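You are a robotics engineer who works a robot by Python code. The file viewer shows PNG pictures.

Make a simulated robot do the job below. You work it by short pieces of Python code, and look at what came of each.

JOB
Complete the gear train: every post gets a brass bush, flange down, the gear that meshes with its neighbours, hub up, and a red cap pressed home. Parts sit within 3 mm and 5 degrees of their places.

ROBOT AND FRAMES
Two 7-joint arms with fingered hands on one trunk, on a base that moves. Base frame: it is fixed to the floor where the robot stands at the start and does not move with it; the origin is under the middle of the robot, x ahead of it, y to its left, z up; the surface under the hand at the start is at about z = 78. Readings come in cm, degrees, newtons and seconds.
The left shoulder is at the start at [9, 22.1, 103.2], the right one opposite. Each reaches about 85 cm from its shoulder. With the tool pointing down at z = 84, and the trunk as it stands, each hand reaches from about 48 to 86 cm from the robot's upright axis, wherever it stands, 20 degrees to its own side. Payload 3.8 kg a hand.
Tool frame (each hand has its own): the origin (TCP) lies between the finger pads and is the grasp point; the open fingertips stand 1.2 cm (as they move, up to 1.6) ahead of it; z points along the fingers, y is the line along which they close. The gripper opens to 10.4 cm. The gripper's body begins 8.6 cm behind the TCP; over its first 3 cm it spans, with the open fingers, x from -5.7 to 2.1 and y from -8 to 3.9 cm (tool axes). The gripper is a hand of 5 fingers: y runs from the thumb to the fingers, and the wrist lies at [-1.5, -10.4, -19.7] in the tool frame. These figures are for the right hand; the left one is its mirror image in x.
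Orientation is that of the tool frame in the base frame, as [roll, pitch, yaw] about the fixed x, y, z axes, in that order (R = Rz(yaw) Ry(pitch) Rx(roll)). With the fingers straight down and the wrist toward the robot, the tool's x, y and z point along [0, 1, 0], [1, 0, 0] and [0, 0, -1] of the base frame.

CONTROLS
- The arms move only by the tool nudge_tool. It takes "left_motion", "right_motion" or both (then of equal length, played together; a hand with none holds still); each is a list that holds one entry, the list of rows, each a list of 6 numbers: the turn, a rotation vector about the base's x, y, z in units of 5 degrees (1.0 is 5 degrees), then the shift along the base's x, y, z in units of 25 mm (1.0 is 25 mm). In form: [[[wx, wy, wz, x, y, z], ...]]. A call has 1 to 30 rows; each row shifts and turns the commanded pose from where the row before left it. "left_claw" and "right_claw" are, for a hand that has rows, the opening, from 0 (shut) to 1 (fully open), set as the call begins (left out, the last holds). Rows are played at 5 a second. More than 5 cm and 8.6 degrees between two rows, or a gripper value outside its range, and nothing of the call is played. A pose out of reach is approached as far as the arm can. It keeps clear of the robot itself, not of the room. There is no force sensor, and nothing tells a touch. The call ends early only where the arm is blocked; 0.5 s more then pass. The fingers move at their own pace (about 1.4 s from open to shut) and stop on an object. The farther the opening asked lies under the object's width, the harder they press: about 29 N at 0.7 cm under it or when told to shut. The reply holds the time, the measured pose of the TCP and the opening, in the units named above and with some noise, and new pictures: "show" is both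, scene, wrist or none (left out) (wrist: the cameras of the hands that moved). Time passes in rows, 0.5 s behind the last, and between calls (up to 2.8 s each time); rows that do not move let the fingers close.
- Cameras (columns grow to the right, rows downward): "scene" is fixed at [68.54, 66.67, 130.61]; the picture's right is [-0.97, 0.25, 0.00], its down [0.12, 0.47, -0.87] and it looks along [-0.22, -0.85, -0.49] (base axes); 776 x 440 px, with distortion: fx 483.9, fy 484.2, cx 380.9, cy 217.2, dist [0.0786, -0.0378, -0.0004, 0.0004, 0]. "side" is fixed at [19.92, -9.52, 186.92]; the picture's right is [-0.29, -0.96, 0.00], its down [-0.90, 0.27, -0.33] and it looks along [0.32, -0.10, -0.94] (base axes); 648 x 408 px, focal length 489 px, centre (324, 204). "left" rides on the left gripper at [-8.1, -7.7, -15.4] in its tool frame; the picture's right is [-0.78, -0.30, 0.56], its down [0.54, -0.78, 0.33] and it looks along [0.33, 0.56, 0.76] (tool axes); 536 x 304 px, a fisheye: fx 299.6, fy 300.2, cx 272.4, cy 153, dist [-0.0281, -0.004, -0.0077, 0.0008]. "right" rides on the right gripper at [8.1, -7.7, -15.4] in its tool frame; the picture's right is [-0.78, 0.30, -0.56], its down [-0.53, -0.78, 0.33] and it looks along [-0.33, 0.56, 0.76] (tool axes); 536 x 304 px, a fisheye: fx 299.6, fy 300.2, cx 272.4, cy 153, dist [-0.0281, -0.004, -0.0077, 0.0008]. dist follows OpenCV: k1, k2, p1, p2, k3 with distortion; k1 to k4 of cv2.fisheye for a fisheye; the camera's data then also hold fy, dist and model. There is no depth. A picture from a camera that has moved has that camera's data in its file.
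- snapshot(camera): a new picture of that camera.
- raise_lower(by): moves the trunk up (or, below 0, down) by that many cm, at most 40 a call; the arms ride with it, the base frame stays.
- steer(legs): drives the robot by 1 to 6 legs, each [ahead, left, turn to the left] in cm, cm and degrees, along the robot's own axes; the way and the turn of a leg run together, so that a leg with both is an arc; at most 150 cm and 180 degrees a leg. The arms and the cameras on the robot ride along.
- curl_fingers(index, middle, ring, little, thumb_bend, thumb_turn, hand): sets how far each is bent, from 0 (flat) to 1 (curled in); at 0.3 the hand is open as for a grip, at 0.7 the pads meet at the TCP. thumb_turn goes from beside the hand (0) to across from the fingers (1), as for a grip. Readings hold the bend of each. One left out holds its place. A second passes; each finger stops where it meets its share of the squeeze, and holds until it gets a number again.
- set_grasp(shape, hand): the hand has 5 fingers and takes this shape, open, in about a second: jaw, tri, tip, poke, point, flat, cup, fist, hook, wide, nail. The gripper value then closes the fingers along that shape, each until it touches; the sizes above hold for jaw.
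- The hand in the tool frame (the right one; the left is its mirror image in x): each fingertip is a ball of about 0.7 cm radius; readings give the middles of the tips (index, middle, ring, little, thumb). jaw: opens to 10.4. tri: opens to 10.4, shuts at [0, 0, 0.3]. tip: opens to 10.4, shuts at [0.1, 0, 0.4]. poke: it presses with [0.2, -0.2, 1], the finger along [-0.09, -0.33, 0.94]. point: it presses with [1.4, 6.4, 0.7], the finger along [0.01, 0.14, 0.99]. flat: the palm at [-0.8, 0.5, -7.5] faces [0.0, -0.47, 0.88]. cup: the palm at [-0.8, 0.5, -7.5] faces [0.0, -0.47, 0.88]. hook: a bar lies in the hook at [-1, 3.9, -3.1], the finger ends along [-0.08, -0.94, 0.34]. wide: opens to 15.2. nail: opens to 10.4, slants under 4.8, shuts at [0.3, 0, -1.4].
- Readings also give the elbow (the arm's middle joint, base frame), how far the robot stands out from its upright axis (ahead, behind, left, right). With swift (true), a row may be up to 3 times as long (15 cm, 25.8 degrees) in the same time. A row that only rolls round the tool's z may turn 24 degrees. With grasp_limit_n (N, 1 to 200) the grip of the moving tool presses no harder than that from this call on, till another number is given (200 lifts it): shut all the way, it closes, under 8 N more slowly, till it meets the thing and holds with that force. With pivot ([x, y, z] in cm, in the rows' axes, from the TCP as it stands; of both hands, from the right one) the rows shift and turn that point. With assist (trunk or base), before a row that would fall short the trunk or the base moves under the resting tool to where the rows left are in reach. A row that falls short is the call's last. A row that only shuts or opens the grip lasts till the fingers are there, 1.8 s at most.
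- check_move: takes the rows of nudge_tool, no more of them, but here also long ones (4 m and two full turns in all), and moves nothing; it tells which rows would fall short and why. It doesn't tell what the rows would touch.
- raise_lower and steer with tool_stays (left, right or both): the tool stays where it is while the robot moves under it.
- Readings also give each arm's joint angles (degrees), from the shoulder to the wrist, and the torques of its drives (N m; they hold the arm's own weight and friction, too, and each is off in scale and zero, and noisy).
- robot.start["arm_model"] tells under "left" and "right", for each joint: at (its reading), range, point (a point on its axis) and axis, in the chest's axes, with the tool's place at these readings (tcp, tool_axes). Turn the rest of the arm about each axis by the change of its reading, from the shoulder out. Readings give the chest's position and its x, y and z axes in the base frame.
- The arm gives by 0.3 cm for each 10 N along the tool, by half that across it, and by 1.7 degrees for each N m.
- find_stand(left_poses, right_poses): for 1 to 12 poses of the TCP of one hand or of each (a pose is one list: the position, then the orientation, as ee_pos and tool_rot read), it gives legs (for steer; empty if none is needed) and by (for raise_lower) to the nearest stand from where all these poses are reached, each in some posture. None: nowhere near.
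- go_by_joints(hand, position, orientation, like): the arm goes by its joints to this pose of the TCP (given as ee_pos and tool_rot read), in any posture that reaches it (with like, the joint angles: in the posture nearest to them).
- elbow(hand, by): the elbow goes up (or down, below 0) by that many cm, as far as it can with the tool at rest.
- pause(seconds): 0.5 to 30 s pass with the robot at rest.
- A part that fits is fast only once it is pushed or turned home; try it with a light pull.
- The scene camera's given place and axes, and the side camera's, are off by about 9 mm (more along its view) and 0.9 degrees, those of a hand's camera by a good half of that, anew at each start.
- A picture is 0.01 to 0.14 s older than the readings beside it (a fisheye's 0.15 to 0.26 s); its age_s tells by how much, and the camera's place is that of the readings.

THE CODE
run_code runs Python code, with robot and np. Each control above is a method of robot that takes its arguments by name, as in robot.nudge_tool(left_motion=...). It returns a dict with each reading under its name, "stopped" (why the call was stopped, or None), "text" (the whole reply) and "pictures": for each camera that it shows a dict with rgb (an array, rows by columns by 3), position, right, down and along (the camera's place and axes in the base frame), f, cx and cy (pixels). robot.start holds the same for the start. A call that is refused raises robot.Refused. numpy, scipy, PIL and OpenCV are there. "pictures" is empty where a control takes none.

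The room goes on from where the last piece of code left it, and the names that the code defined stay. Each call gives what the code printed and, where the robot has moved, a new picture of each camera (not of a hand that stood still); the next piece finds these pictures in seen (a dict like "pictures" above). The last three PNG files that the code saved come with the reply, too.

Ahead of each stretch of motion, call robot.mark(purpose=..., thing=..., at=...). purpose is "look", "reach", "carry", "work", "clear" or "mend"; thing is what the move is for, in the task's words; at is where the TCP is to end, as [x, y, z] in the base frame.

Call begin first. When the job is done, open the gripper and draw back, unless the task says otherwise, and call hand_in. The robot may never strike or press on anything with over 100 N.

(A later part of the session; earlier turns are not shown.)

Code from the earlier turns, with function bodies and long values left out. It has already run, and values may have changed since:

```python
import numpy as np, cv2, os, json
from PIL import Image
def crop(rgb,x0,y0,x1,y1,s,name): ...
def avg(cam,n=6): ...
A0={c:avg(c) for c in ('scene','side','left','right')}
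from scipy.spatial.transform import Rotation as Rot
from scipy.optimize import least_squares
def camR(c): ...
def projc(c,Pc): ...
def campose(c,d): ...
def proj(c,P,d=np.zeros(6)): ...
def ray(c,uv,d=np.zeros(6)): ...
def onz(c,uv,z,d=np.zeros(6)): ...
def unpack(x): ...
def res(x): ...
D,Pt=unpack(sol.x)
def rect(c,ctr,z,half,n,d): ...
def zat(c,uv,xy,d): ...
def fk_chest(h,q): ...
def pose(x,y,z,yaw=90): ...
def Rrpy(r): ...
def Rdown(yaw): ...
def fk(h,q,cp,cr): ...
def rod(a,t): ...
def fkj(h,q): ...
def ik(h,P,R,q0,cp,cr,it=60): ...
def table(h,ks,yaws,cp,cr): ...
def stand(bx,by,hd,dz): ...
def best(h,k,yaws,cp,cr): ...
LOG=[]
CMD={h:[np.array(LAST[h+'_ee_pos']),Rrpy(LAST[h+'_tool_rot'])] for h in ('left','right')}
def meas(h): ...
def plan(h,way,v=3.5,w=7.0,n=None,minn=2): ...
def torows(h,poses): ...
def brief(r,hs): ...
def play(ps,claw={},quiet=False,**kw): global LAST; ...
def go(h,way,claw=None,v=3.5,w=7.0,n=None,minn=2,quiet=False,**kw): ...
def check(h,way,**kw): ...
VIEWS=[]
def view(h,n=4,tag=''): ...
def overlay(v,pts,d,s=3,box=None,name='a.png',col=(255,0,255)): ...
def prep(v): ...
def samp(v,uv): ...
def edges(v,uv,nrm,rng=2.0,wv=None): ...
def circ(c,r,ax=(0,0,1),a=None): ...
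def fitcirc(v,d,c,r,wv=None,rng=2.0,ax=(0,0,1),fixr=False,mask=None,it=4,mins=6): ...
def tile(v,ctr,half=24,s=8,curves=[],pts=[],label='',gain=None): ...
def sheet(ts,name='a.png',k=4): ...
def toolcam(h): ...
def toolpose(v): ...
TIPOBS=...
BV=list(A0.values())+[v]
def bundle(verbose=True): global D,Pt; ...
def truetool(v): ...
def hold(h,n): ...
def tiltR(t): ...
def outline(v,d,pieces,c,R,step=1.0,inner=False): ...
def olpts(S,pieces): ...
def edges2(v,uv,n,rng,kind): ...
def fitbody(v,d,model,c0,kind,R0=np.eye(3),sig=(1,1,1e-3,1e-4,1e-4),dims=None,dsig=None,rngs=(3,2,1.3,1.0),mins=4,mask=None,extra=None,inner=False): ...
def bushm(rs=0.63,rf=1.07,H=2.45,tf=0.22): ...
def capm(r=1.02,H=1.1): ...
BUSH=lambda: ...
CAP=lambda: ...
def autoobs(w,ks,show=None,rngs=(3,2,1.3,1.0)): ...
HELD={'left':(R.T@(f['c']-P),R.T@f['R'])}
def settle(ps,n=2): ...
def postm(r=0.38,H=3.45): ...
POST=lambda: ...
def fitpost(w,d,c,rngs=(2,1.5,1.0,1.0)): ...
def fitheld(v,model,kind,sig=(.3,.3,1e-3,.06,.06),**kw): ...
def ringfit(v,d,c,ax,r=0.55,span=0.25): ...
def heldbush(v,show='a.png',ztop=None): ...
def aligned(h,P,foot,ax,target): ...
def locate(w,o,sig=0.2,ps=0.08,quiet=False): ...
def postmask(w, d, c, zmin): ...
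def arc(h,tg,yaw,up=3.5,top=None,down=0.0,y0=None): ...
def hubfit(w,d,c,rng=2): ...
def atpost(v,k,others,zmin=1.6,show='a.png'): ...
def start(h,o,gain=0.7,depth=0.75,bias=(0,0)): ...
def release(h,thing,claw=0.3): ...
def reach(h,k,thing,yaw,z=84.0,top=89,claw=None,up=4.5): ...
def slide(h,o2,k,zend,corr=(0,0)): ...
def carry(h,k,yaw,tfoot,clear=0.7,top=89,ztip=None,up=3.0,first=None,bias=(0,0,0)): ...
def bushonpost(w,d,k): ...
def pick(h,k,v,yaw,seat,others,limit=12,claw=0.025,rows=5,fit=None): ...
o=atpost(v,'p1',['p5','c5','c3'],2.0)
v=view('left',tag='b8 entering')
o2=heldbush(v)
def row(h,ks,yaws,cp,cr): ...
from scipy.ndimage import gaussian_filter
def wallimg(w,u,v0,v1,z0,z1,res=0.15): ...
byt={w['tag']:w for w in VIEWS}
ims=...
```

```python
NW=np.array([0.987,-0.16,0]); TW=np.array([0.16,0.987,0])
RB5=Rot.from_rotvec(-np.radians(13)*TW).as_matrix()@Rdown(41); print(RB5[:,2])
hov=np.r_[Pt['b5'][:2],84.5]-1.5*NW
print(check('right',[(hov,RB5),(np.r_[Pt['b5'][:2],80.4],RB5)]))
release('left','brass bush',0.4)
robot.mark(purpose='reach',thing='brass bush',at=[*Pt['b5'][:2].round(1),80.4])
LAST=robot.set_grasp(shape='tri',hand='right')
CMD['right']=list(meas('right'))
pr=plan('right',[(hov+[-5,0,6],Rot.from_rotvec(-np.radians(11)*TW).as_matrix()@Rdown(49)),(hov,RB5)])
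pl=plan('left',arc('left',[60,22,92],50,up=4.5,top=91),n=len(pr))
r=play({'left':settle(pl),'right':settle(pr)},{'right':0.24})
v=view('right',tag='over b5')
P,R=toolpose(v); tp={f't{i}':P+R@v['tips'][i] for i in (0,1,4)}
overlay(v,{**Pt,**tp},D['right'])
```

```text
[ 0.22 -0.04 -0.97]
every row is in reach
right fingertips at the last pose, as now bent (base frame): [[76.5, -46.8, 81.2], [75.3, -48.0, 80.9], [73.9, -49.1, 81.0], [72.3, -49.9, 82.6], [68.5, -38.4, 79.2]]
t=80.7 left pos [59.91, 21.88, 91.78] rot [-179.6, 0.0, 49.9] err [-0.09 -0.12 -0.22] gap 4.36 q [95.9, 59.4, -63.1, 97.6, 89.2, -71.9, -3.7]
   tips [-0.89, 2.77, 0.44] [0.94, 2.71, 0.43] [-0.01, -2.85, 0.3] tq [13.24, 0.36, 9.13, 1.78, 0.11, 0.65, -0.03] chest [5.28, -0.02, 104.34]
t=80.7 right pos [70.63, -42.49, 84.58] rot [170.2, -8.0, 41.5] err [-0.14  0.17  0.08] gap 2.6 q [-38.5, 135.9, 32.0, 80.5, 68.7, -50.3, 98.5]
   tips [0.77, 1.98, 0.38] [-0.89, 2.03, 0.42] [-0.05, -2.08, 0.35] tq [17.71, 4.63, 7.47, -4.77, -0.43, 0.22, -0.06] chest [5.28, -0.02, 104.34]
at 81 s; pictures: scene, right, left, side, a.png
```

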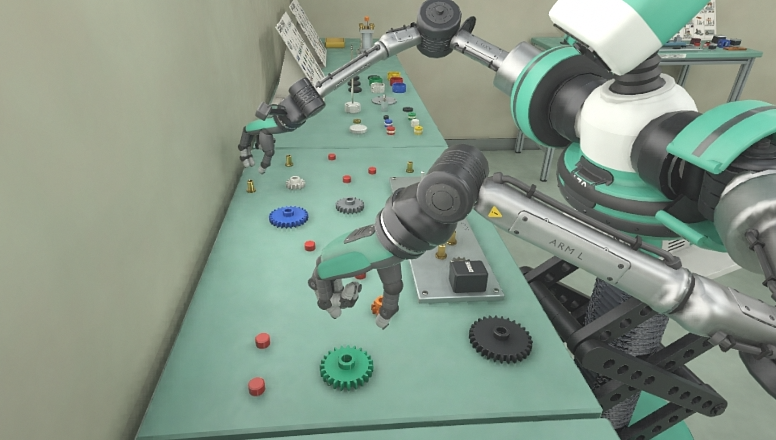

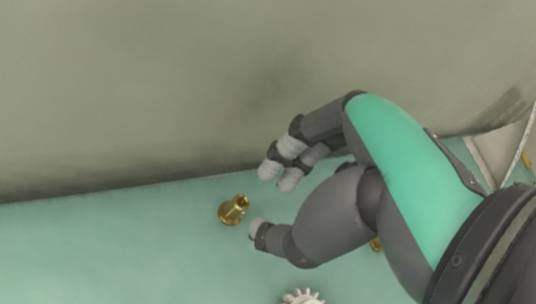

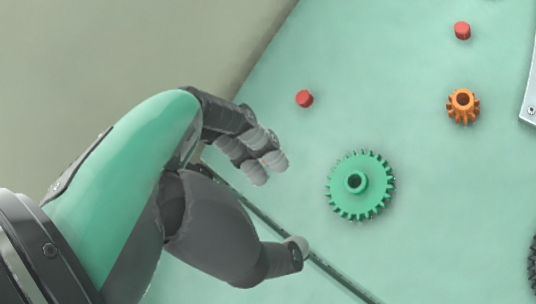

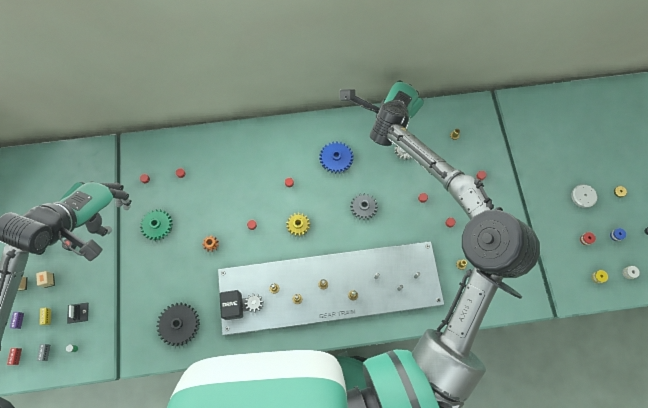

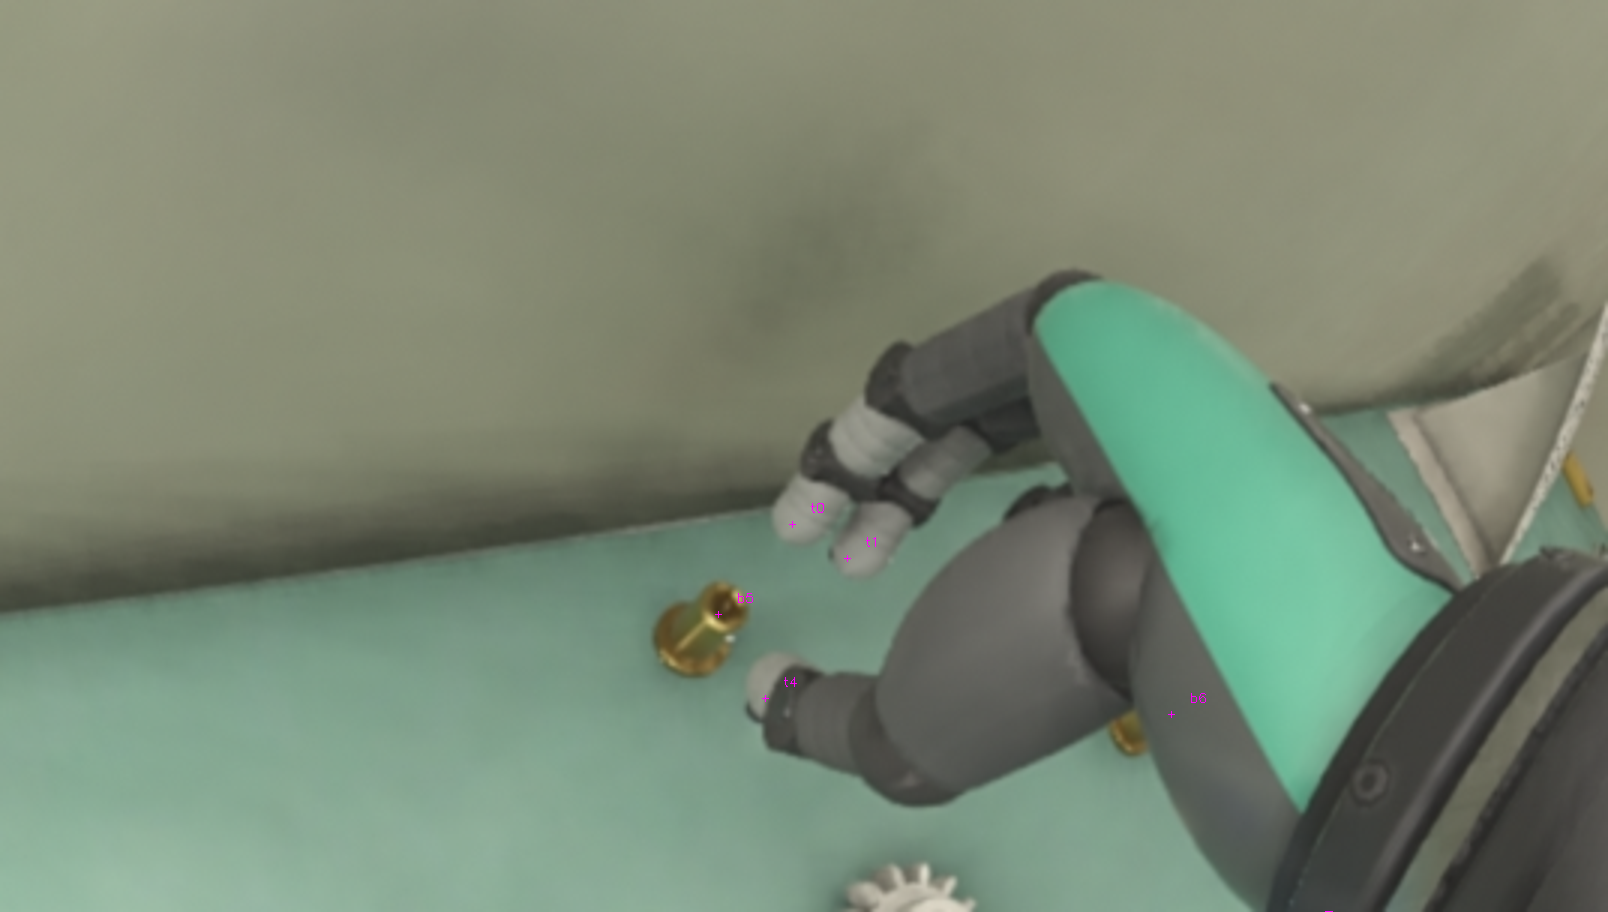

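```python
def ballfit(v,u,r=10.3,arc=(0,360),rng=2.5):
    u=np.array(u,float); a=np.radians(np.linspace(*arc,40)); n=np.c_[np.cos(a),np.sin(a)]
    for i in range(3):
        e,st=edges(v,u+r*n,n,rng); ok=st>4
        s=least_squares(lambda x:np.r_[(np.linalg.norm(e[ok]-x[:2],axis=1)-x[2]),(x[2]-10.3)*3],np.r_[u,r],loss='cauchy',f_scale=0.4); u=s.x[:2]; r=s.x[2]
    return u,r,e[ok]
ts=[]
for w,lst in ((v,[((804,512),(60,220)),((862,547),(10,140)),((777,685),(150,300))]),(byt['over b3'],[((843,511),(-40,120)),((783,548),(40,170)),((883,715),(-120,30))])):
    for u,ar in lst:
        c,r_,e=ballfit(w,np.array(u)/3-.5,arc=ar); print(c,r_); ts.append(tile(w,c,pts=[c],curves=[e]))
sheet(ts,k=3)
print([u for h,p,u,s in TIPOBS])
T={h:np.array([l[h+'_fingertips'] for l,c in LOG if abs(l[h+'_finger_gap']-g)<0.2 and l[h+'_shape']=='tri']) for h,g in (('left',3.0),('right',2.6))}
print(T['left'].mean(0),len(T['left']),T['right'].mean(0))
```

```text
[265.58 171.53] 8.668457141286352
[284.98 180.56] 10.23946626414546
[258.76 227.56] 10.337220994463314
[281.02 170.02] 10.330143160711298
[260.05 182.  ] 10.929829974154911
[292.96 239.23] 11.938448086737726
[[280.75, 169.75], [260.125, 182.125], [293.25, 238.5]]
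[[-0.88  2.21  0.4 ]
 [ 0.9   2.3   0.37]
 [ 2.44 -0.69 -5.59]
 [ 3.67 -0.78 -6.17]
 [ 0.   -2.38  0.28]] 10 [[ 0.77  1.98  0.38]
 [-0.89  2.03  0.42]
 [-2.46 -0.73 -5.5 ]
 [-3.7  -0.86 -6.16]
 [-0.05 -2.08  0.35]]
at 81 s; pictures: a.png
```

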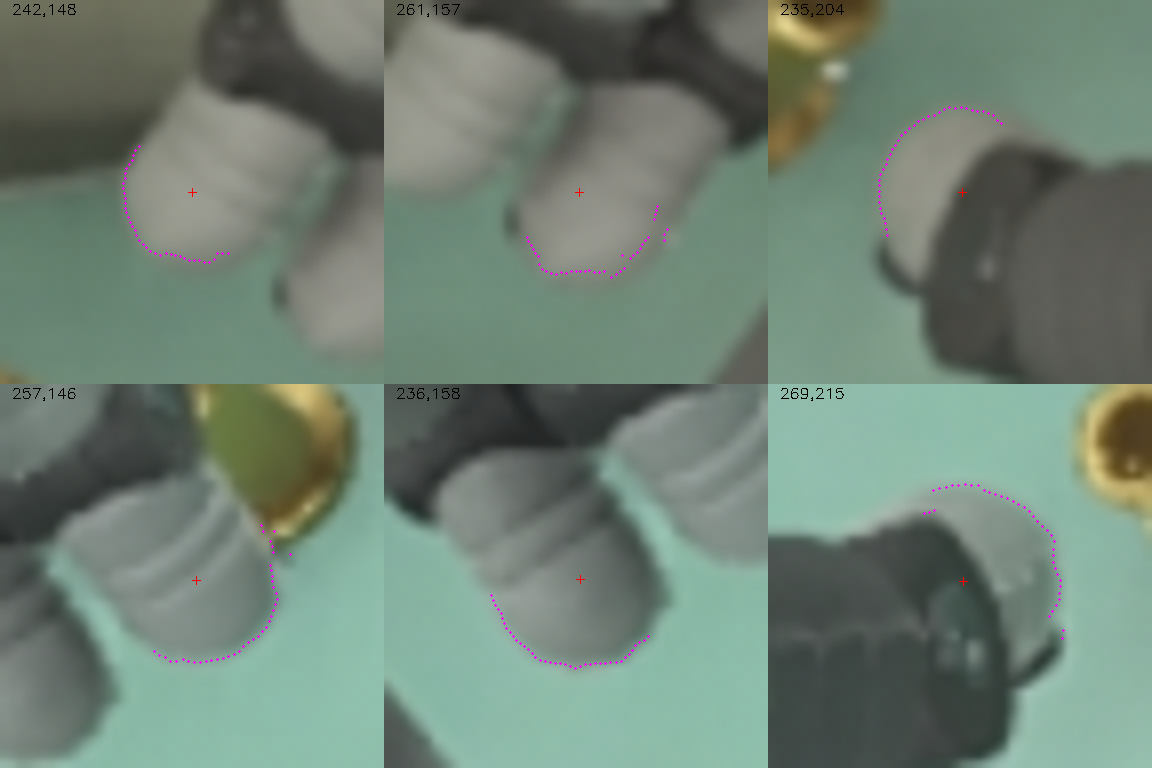

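```python
TIPOBS+=[('right',[0.82,2.0,0.4],[267.2,170.5],0.7),('right',[-0.89,2.02,0.4],[286.7,182.2],0.7),('right',[0,-2.08,0.3],[259.3,228.0],1.2)]
c=onz(v,np.array([724,605])/3-.5,Pt['b5'][2],D['right']); f=fitbody(v,D['right'],BUSH,c,'brass'); v['obs']={'b5':f['uv']}; v['sig']=0.2; BV.append(v)
vl=view('left',tag='left waits'); vl['obs']=autoobs(vl,['c2','c3'],rngs=(3,2,1.3,1))
for k in ('ggreen','gorange'): vl['obs'][k]=fitcirc(vl,D['left'],Pt[k],0.73,rng=2.5,wv=(.5,.6,.5))['uv']
vl['sig']=0.2; BV.append(vl)
# finer readings of the right camera's first picture
w=A0['right']; w['obs'].update(autoobs(w,['b6','b7','c4','c5','c6','c7','b4'],rngs=(1.5,1.2,1)))
for k in ('gyellow','gblue','ggrey','gwhite'): w['obs'][k]=fitcirc(w,w['d'],Pt[k],0.73,rng=1.2,wv=(.5,.6,.5))['uv']
bundle()
P,R=truetool(v); print(P,Pt['b5'],Pt['b5']@NW)
for u in [(10,612),(400,556),(760,513)]: print(onz(v,np.array(u)/3-.5,78.1,v['d'])@NW)
sheet([tile(v,f['curve'].mean(0),curves=[f['curve'],f['e']])])
```

```text
side [ 0.48  0.51 -0.65] [-0.5   0.27  0.16] +- [0.29 0.38 0.15]
scene [-1.    0.38  0.69] [-0.    0.67 -0.99] +- [0.15 0.13 0.14]
left [-0.38  0.34  0.66] [-0.15  0.04 -0.47] +- [0.04 0.04 0.1 ]
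right [ 0.1   0.36 -0.75] [-0.16 -0.09  0.57] +- [0.07 0.07 0.14]
{'b': (np.float64(80.78), np.float64(0.1)), 'c': (np.float64(79.37), np.float64(0.1)), 'g': (np.float64(80.38), np.float64(0.1)), 'p': (np.float64(82.77), np.float64(0.1)), 's': (np.float64(79.53), np.float64(0.11))}
scene None rms 0.3  {}
side None rms 0.33  {'s3': array([-0.69,  0.18])}
left None rms 0.41 (array([-0.02, -0.03,  0.04]), array([ 0.01, -0.1 ,  0.07])) {'c1': array([-0.69, -0.33]), 'c2': array([-0.71, -0.37]), 'p3': array([0.77, 0.33])}
right None rms 0.34 (array([ 0.04, -0.06,  0.07]), array([0.01, 0.03, 0.04])) {'p4': array([-0.58, -0.45])}
left over b3 rms 0.09 (array([ 0.08,  0.03, -0.04]), array([ 0.04,  0.02, -0.02])) {}
left at b3 later rms 0.07 (array([0.  , 0.05, 0.12]), array([ 0.  , -0.01,  0.  ])) {}
left b3 held rms 0.02 (array([-0.01, -0.02, -0.01]), array([0.01, 0.01, 0.04])) {}
left b3 over p4 rms 0.13 (array([0.08, 0.07, 0.06]), array([ 0.02, -0.07, -0.09])) {}
left b4 over p3 rms 0.05 (array([-0.01,  0.08,  0.  ]), array([-0.04,  0.04,  0.04])) {}
left b3 at p4 rms 0.07 (array([-0.02, -0.07, -0.03]), array([0.01, 0.04, 0.06])) {}
left b3 seated rms 0.02 (array([-0.05,  0.02, -0.  ]), array([-0.03,  0.01, -0.05])) {}
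left over b2 rms 0.06 (array([-0.07,  0.06,  0.06]), array([0.01, 0.04, 0.03])) {}
left over b4 rms 0.14 (array([ 0.07, -0.08, -0.01]), array([ 0.03, -0.01, -0.05])) {}
left b2 over p2 rms 0.08 (array([ 0.05, -0.05, -0.04]), array([-0.02, -0.06, -0.05])) {}
left over b1 rms 0.21 (array([-0.09, -0.05,  0.03]), array([-0.07,  0.04,  0.01])) {}
left b1 over p1 rms 0.22 (array([-0.  , -0.01, -0.1 ]), array([-0.07, -0.06, -0.1 ])) {}
left over b8 rms 0.06 (array([-0.04,  0.09, -0.02]), array([-0.01,  0.08, -0.01])) {}
right over b5 rms 0.01 (array([-0.02, -0.01, -0.  ]), array([-0.02,  0.01, -0.  ])) {}
left left waits rms 0.14 (array([ 0.04, -0.02, -0.04]), array([-0.05,  0.02,  0.04])) {}
tips [array([-0.24, -0.29]), array([ 0.62, -0.38]), array([-0.79, -0.42]), array([ 0.03, -0.16]), array([-0.42,  0.09]), array([-0.12,  0.5 ])]
[ 70.75 -42.45  84.58] [ 72.3  -42.86  80.78] 78.22257711363595
82.0763856039645
82.21231193661616
81.88711061748712
at 81 s; pictures: a.png
```

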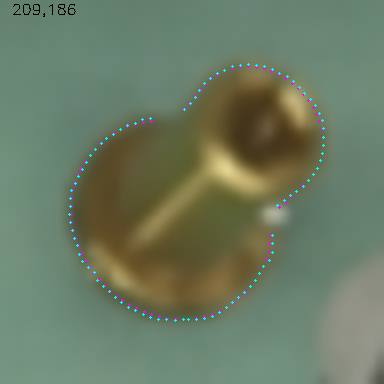

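```python
def pick(h,k,v,yaw,seat,others,limit=12,claw=0.025,rows=5,via=None):
    P,R=truetool(v); c=onz(v,v['obs'][k],Pt[k][2],v['d'])
    Rt=Rdown(yaw) if np.isscalar(yaw) else yaw
    p=CMD[h][0]+(c-Rt@seat-P)
    r=play({h:settle(plan(h,([(p+via,Rt)] if via is not None else [])+[(p,Rt)],v=1.8 if via is None else 1.2),1)},quiet=True)
    w=view(h,tag='at '+k); ob=autoobs(w,[k]+others); locate(w,ob)
    P,R=truetool(w); c=onz(w,ob[k],Pt[k][2],w['d']); e=R.T@(c-P)-seat; print('seat error',e)
    if np.abs(e).max()>0.6 or r['stopped']: raise Exception('too far off')
    p=CMD[h][0]+R@e
    r=play({h:[(p,CMD[h][1])]*rows},{h:claw},grasp_limit_n=limit)
    u=view(h,tag=k+' held')
    if others: locate(u,autoobs(u,others),quiet=True)
    else: u['d']=w['d']
    P,R=truetool(u); HELD[h]=(R.T@(Pt[k]-P),R.T); print('held',HELD[h][0])
    return u
seat=np.array([0,0.07,0.35])+RB5.T@[0,0,0.9]; print(seat)
v=pick('right','b5',v,RB5,seat,[],limit=10,claw=0.03,via=np.array([0,0,2.3])); o=heldbush(v,'a.png')
s=avg('scene',2); crop(s['rgb'],220,120,320,210,10,'b.png')
```

```text
[ 0.13  0.23 -0.53]
view shift [-0.01  0.01 -0.01] [-0.01 -0.    0.  ] {'b5': [-0.0, 0.0]}
seat error [ 0.03 -0.1   0.15]
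t=83.9 right pos [72.27, -42.83, 80.13] rot [170.2, -8.0, 41.5] err [0.08 0.08 0.16] gap 0.88 q [-47.6, 137.3, 35.8, 74.5, 65.4, -47.7, 100.5]
   tips [0.93, 0.89, 0.43] [-0.87, 0.78, 0.32] [0.03, -1.25, 0.24] tq [18.25, 3.95, 7.44, -4.81, -0.51, 0.18, -0.01] chest [5.2, 0.01, 104.24]
held [ 0.14  0.27 -0.55]
top [ 72.07 -42.59  80.78] foot [ 72.27 -42.75  78.21] lean deg [-4.43  3.58] in tool [ 0.15 -0.08 -0.61] [-0.18 -0.26  1.94] 43 0.09
at 84 s; pictures: scene, right, side, a.png, b.png
```

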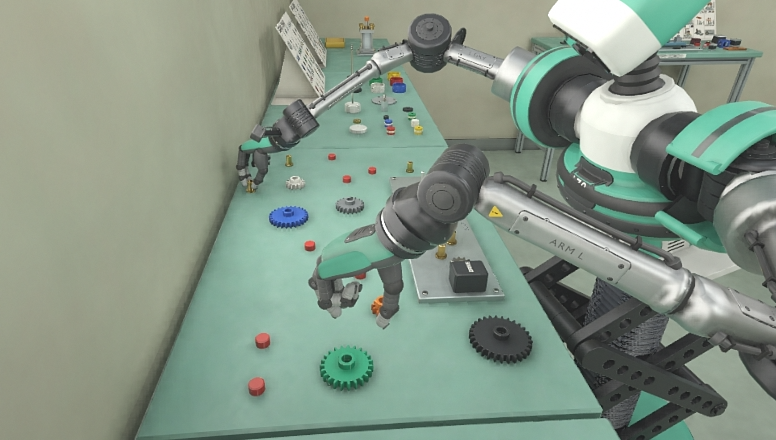

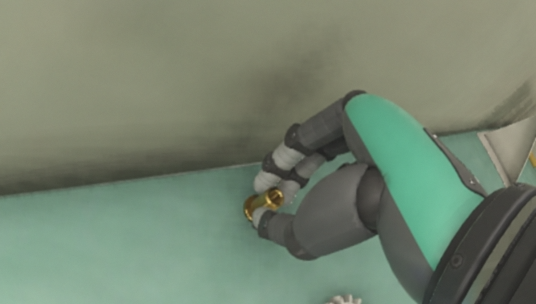

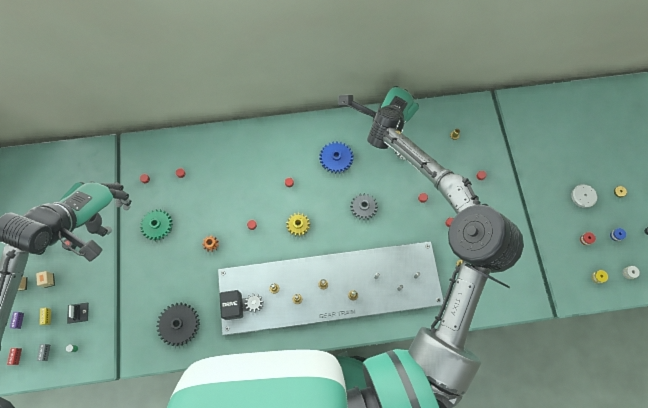

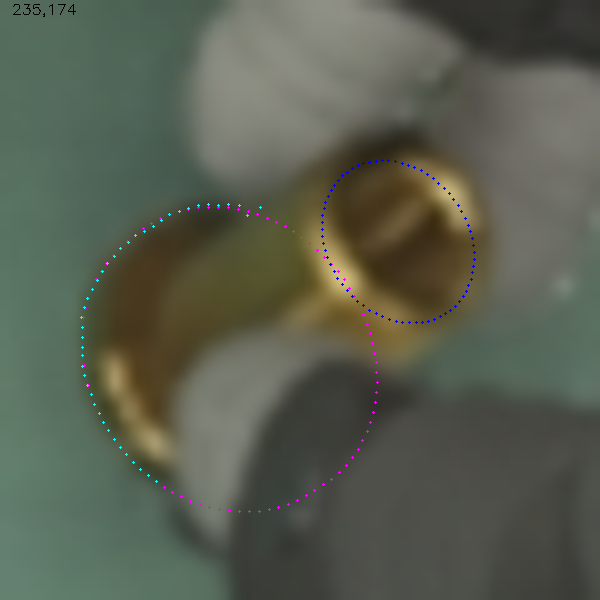

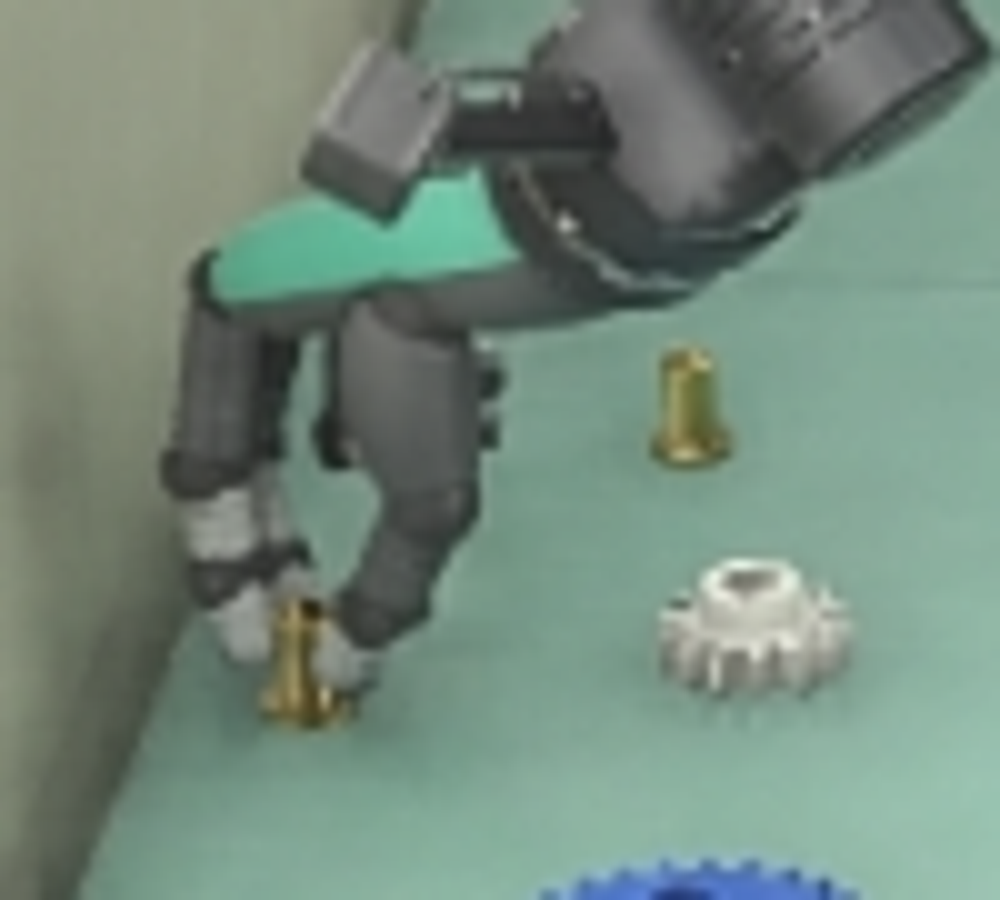

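```python
h='right'; HELD[h]=(o['ttop'],o['R'].T@Rot.align_vectors([o['ax']],[[0,0,1]])[0].as_matrix())
RT=Rdown(41).T@RB5   # lean, in the tool frame
RTh=Rot.from_rotvec(Rot.from_matrix(RT).as_rotvec()*0.55).as_matrix()
p,R=CMD[h]
robot.mark(purpose='carry',thing='brass bush',at=[*Pt['p5'][:2].round(1),81.5])
way=[(p+[0,0,1.2]-0.2*NW,R),(p+[0,0,4.5]-2.5*NW,Rdown(45)@RT),([60,-33,89],Rdown(85)@RTh)]
vt=Rrpy([0,0,9])@(np.r_[Pt['p5'][:2],86]+[10,6,0])
print(check(h,way+[(vt,Rdown(179)@RTh),(vt-[0,0,5],Rdown(179)@RTh)],v=6,w=12))
r=play({h:settle(plan(h,way,v=2.5),1)})
w=view(h,tag='b5 lifted'); w['d']=D[h]; o1=heldbush(w,'a.png'); print(LAST['right_elbow'])
```

```text
every row is in reach
right fingertips at the last pose, as now bent (base frame): [[46.1, -12.5, 80.9], [47.9, -12.7, 80.8], [49.9, -14.8, 86.6], [51.1, -15.0, 87.2], [47.0, -14.7, 80.8]]
t=86.5 right pos [59.94, -32.97, 89.06] rot [174.3, -4.3, 85.0] err [-0.06  0.03  0.06] gap 0.85 q [-16.2, 111.7, 31.1, 109.9, 77.3, -45.8, 50.7]
   tips [0.78, 0.93, 0.41] [-0.98, 0.72, 0.27] [0.03, -1.25, 0.24] tq [12.55, 7.97, 10.3, -3.08, -0.23, 0.65, -0.03] chest [5.19, 0.01, 104.24]
top [ 60.11 -32.76  89.77] foot [ 59.91 -33.01  87.21] lean deg [4.6  5.56] in tool [ 0.3   0.22 -0.56] [-0.16 -0.21  1.94] 39 0.16
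[17.65, -48.7, 112.34]
at 87 s; pictures: scene, right, side, a.png
```

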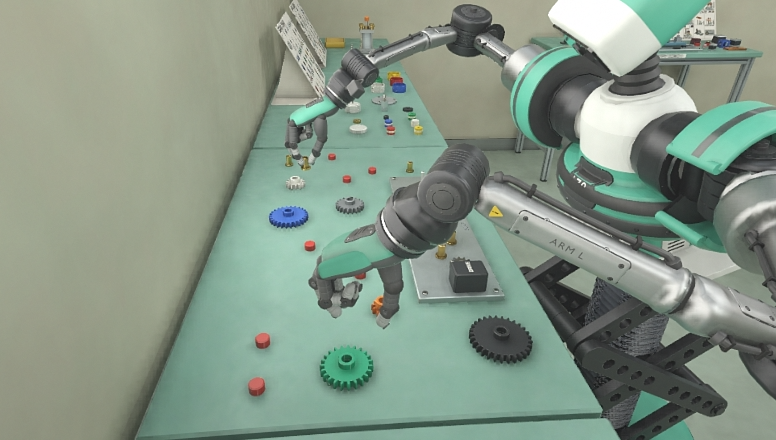

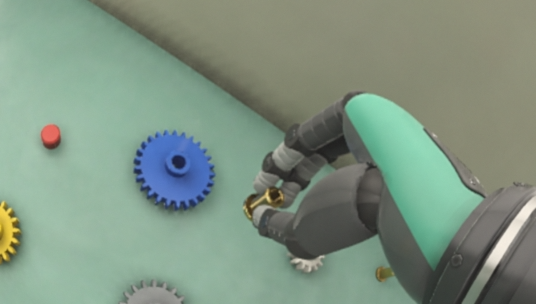

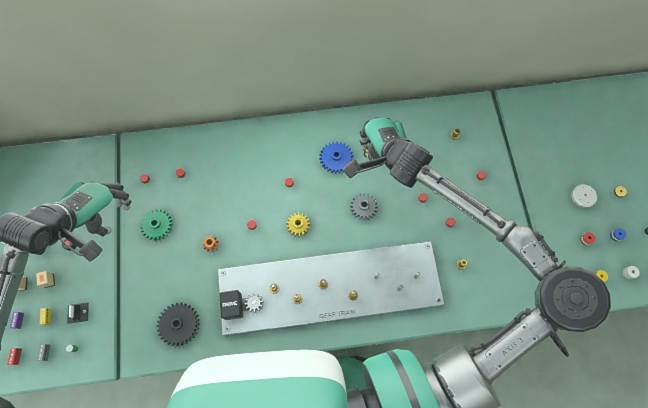

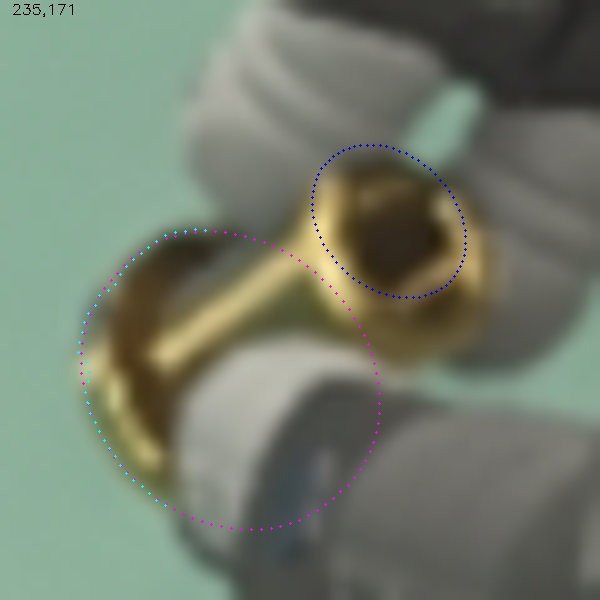

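```python
w['obs']=autoobs(w,['c4'],rngs=(3,2,1.3,1)); w['obs']['gblue']=fitcirc(w,D['right'],Pt['gblue'],0.73,rng=2.5,wv=(.5,.6,.5))['uv']; w['sig']=0.2; BV.append(w); bundle(False); print(D['right'],w['dn'])
r=robot.steer(legs=[[-9.5,-6.8,-9]]); LAST=r; print(r['text'])
for h in CMD: CMD[h]=list(meas(h))
vl=view('left',tag='after drive'); vr=view('right',tag='after drive')
overlay(vl,Pt,D['left'],name='a.png',s=2); overlay(vr,Pt,D['right'],name='b.png',s=2)
```

```text
[ 0.09  0.38 -0.68 -0.   -0.    0.01] [-0.   -0.08  0.06  0.    0.    0.  ]
time: 88.4
left_ee_pos: [52.69, 6.27, 91.87]
left_tool_rot: [-180.0, 0.1, 40.8]
left_finger_gap: 4.36
left_shape: tri
left_bend: [0.54, 0.54, 0.95, 0.96, 0.53, 1.0]
left_fingertips: [[-0.89, 2.77, 0.44], [0.94, 2.71, 0.43], [2.48, -0.66, -5.45], [3.67, -0.82, -6.2], [-0.01, -2.85, 0.3]]
left_joint angles: [95.9, 59.7, -62.8, 97.8, 89.4, -71.7, -3.7]
left_joint torques: [13.26, 0.51, 9.35, 1.81, 0.22, 0.58, -0.04]
left_elbow: [22.76, 35.34, 101.36]
right_ee_pos: [44.06, -47.87, 89.02]
right_tool_rot: [174.5, -4.5, 75.9]
right_finger_gap: 0.79
right_shape: tri
right_bend: [0.69, 0.7, 1.0, 1.0, 0.66, 1.0]
right_fingertips: [[0.94, 0.91, 0.39], [-0.88, 0.81, 0.44], [-2.53, -0.46, -6.46], [-3.7, -0.51, -7.12], [0.03, -1.25, 0.24]]
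right_joint angles: [-16.3, 111.7, 31.1, 109.9, 77.4, -45.8, 50.7]
right_joint torques: [12.44, 8.93, 10.47, -3.25, -0.26, 0.61, -0.03]
right_elbow: [-0.27, -56.67, 111.98]
trunk travel left (down, up): [-12.4, 33.2]
robot x, y, heading: [-10.14, -6.25, -9.2]
stands out: [66.0, 38.1, 53.5, 56.2]
chest position: [-4.61, -6.85, 104.21]
chest axes: [[0.9467, -0.1514, -0.2843], [0.1578, 0.9875, -0.0003], [0.2808, -0.0446, 0.9587]]
at 88 s; pictures: scene, right, left, side, a.png, b.png
```

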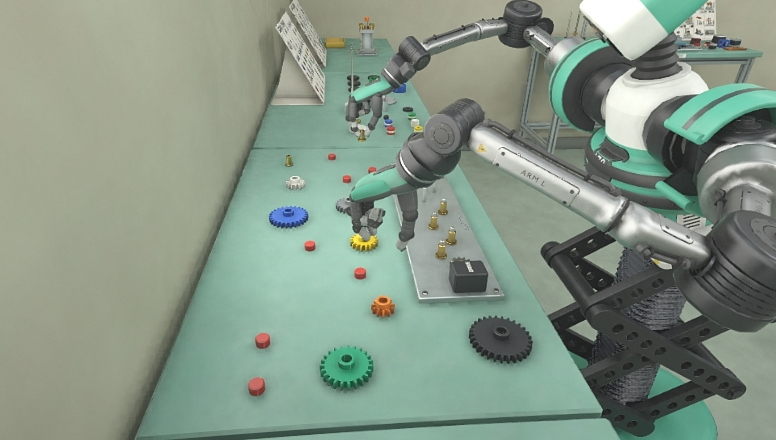

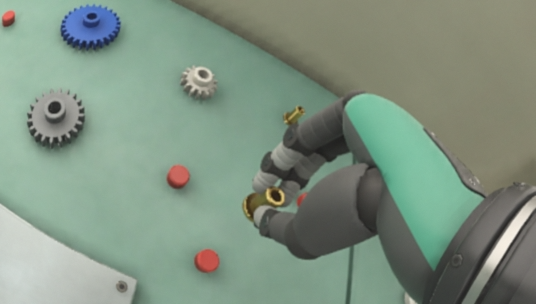

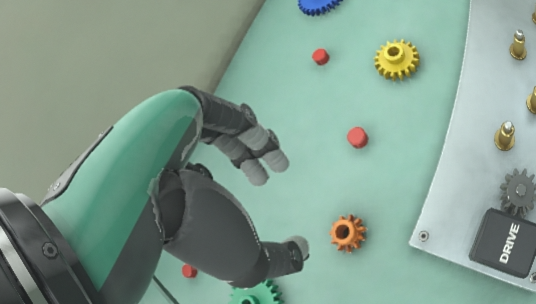

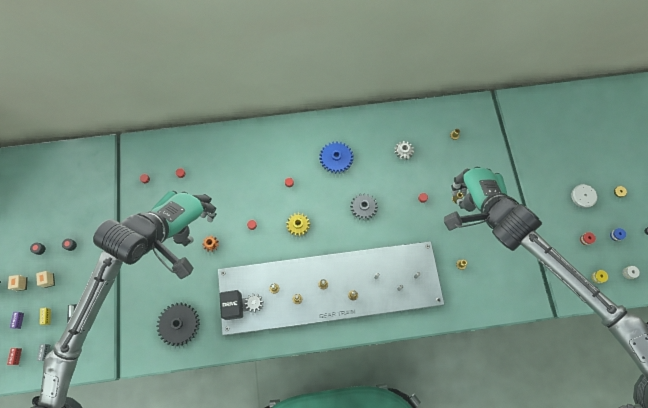

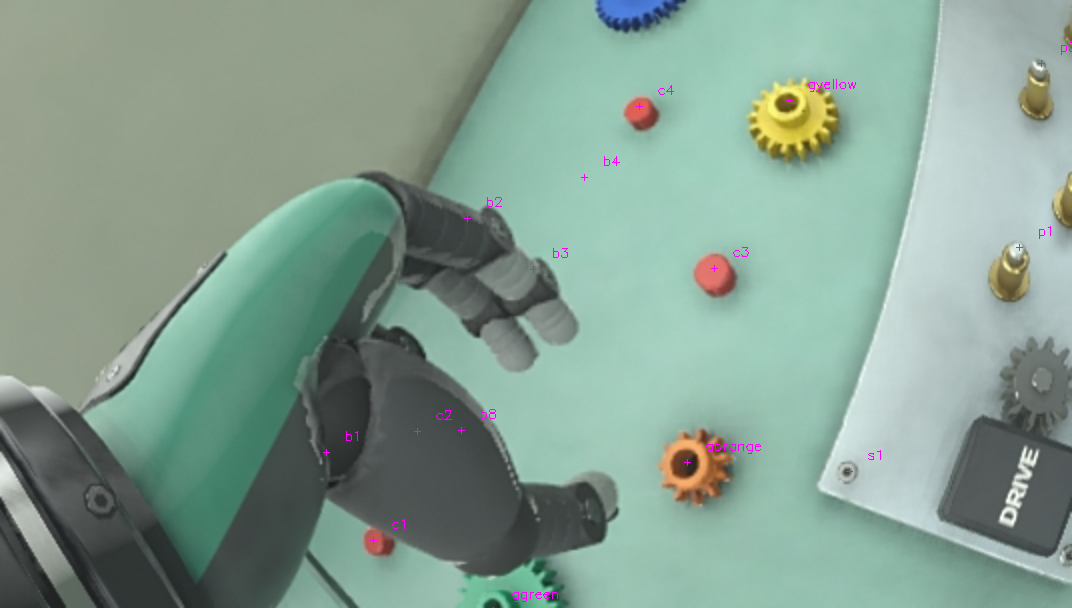

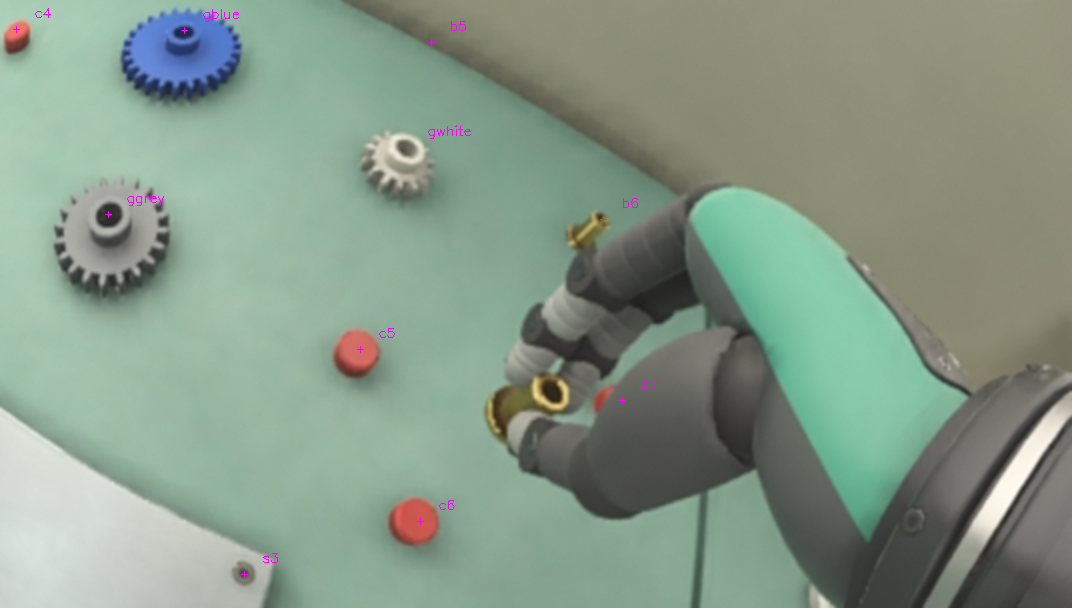

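```python
def gobs(w,ks,rng=2.5): return {k:fitcirc(w,w.get('d',D[w['hand']]),Pt[k],0.73,rng=rng,wv=(.5,.6,.5))['uv'] for k in ks}
vr['obs']={**autoobs(vr,['c4','c5','c6','b6'],rngs=(3,2,1.3,1)),**gobs(vr,['gblue','ggrey','gwhite'])}; vr['sig']=0.2; vr['ps']=0.15
vl['obs']={**autoobs(vl,['c4','c3'],rngs=(3,2,1.3,1)),**gobs(vl,['gyellow','gorange'])}; vl['sig']=0.2; vl['ps']=0.15
BV+=[vr,vl]; bundle(False); print(D['right'],camR(vr)@vr['dn'][:3],camR(vl)@vl['dn'][:3])
h='right'; o1=heldbush(vr,'b.png')
tax=(o1['ttop']-o1['tfoot'])/2.58; print(tax)
def uprightR(yaw,tax): return Rot.align_vectors([[0,0,1]],[Rdown(yaw)@tax])[0].as_matrix()@Rdown(yaw)
Rt=uprightR(165,tax); tg=Pt['p5']+[0,0,2.6]-Rt@o1['tfoot']
p=CMD[h][0]; way=[(p*0.5+tg*0.5+[1,0,1.5],uprightR(120,tax)),(tg,Rt)]
print(check(h,way+[(tg-[0,0,6],Rt)]))
r=play({h:settle(plan(h,way))}); print(LAST['right_elbow'])
v=view(h,tag='b5 over p5'); overlay(v,Pt,D[h])
```

```text
[ 0.08  0.38 -0.72 -0.   -0.    0.01] [-0.06 -0.02  0.1 ] [-0.11 -0.1   0.02]
top [ 44.1  -47.91  89.79] foot [ 44.07 -47.88  87.21] lean deg [ 0.72 -0.73] in tool [ 0.12  0.11 -0.6 ] [-0.06 -0.18  1.96] 48 0.08
[ 0.07  0.11 -0.99]
every row is in reach
right fingertips at the last pose, as now bent (base frame): [[33.7, -25.7, 81.2], [35.4, -26.3, 81.0], [36.9, -28.7, 87.6], [38.1, -29.2, 88.1], [34.0, -28.0, 81.1]]
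t=91.9 right pos [34.49, -26.92, 87.38] rot [173.6, -3.8, 165.4] err [ 0.07 -0.1   0.04] gap 0.79 q [-38.6, 118.3, 53.6, 111.7, 140.8, -52.4, -55.5]
   tips [0.94, 0.91, 0.39] [-0.87, 0.74, 0.38] [0.09, -1.22, 0.28] tq [13.77, 3.4, 9.58, -2.84, 0.52, 0.56, 0.06] chest [-4.66, -6.87, 104.22]
[5.62, -55.76, 110.96]
at 92 s; pictures: scene, right, side, b.png, a.png
```

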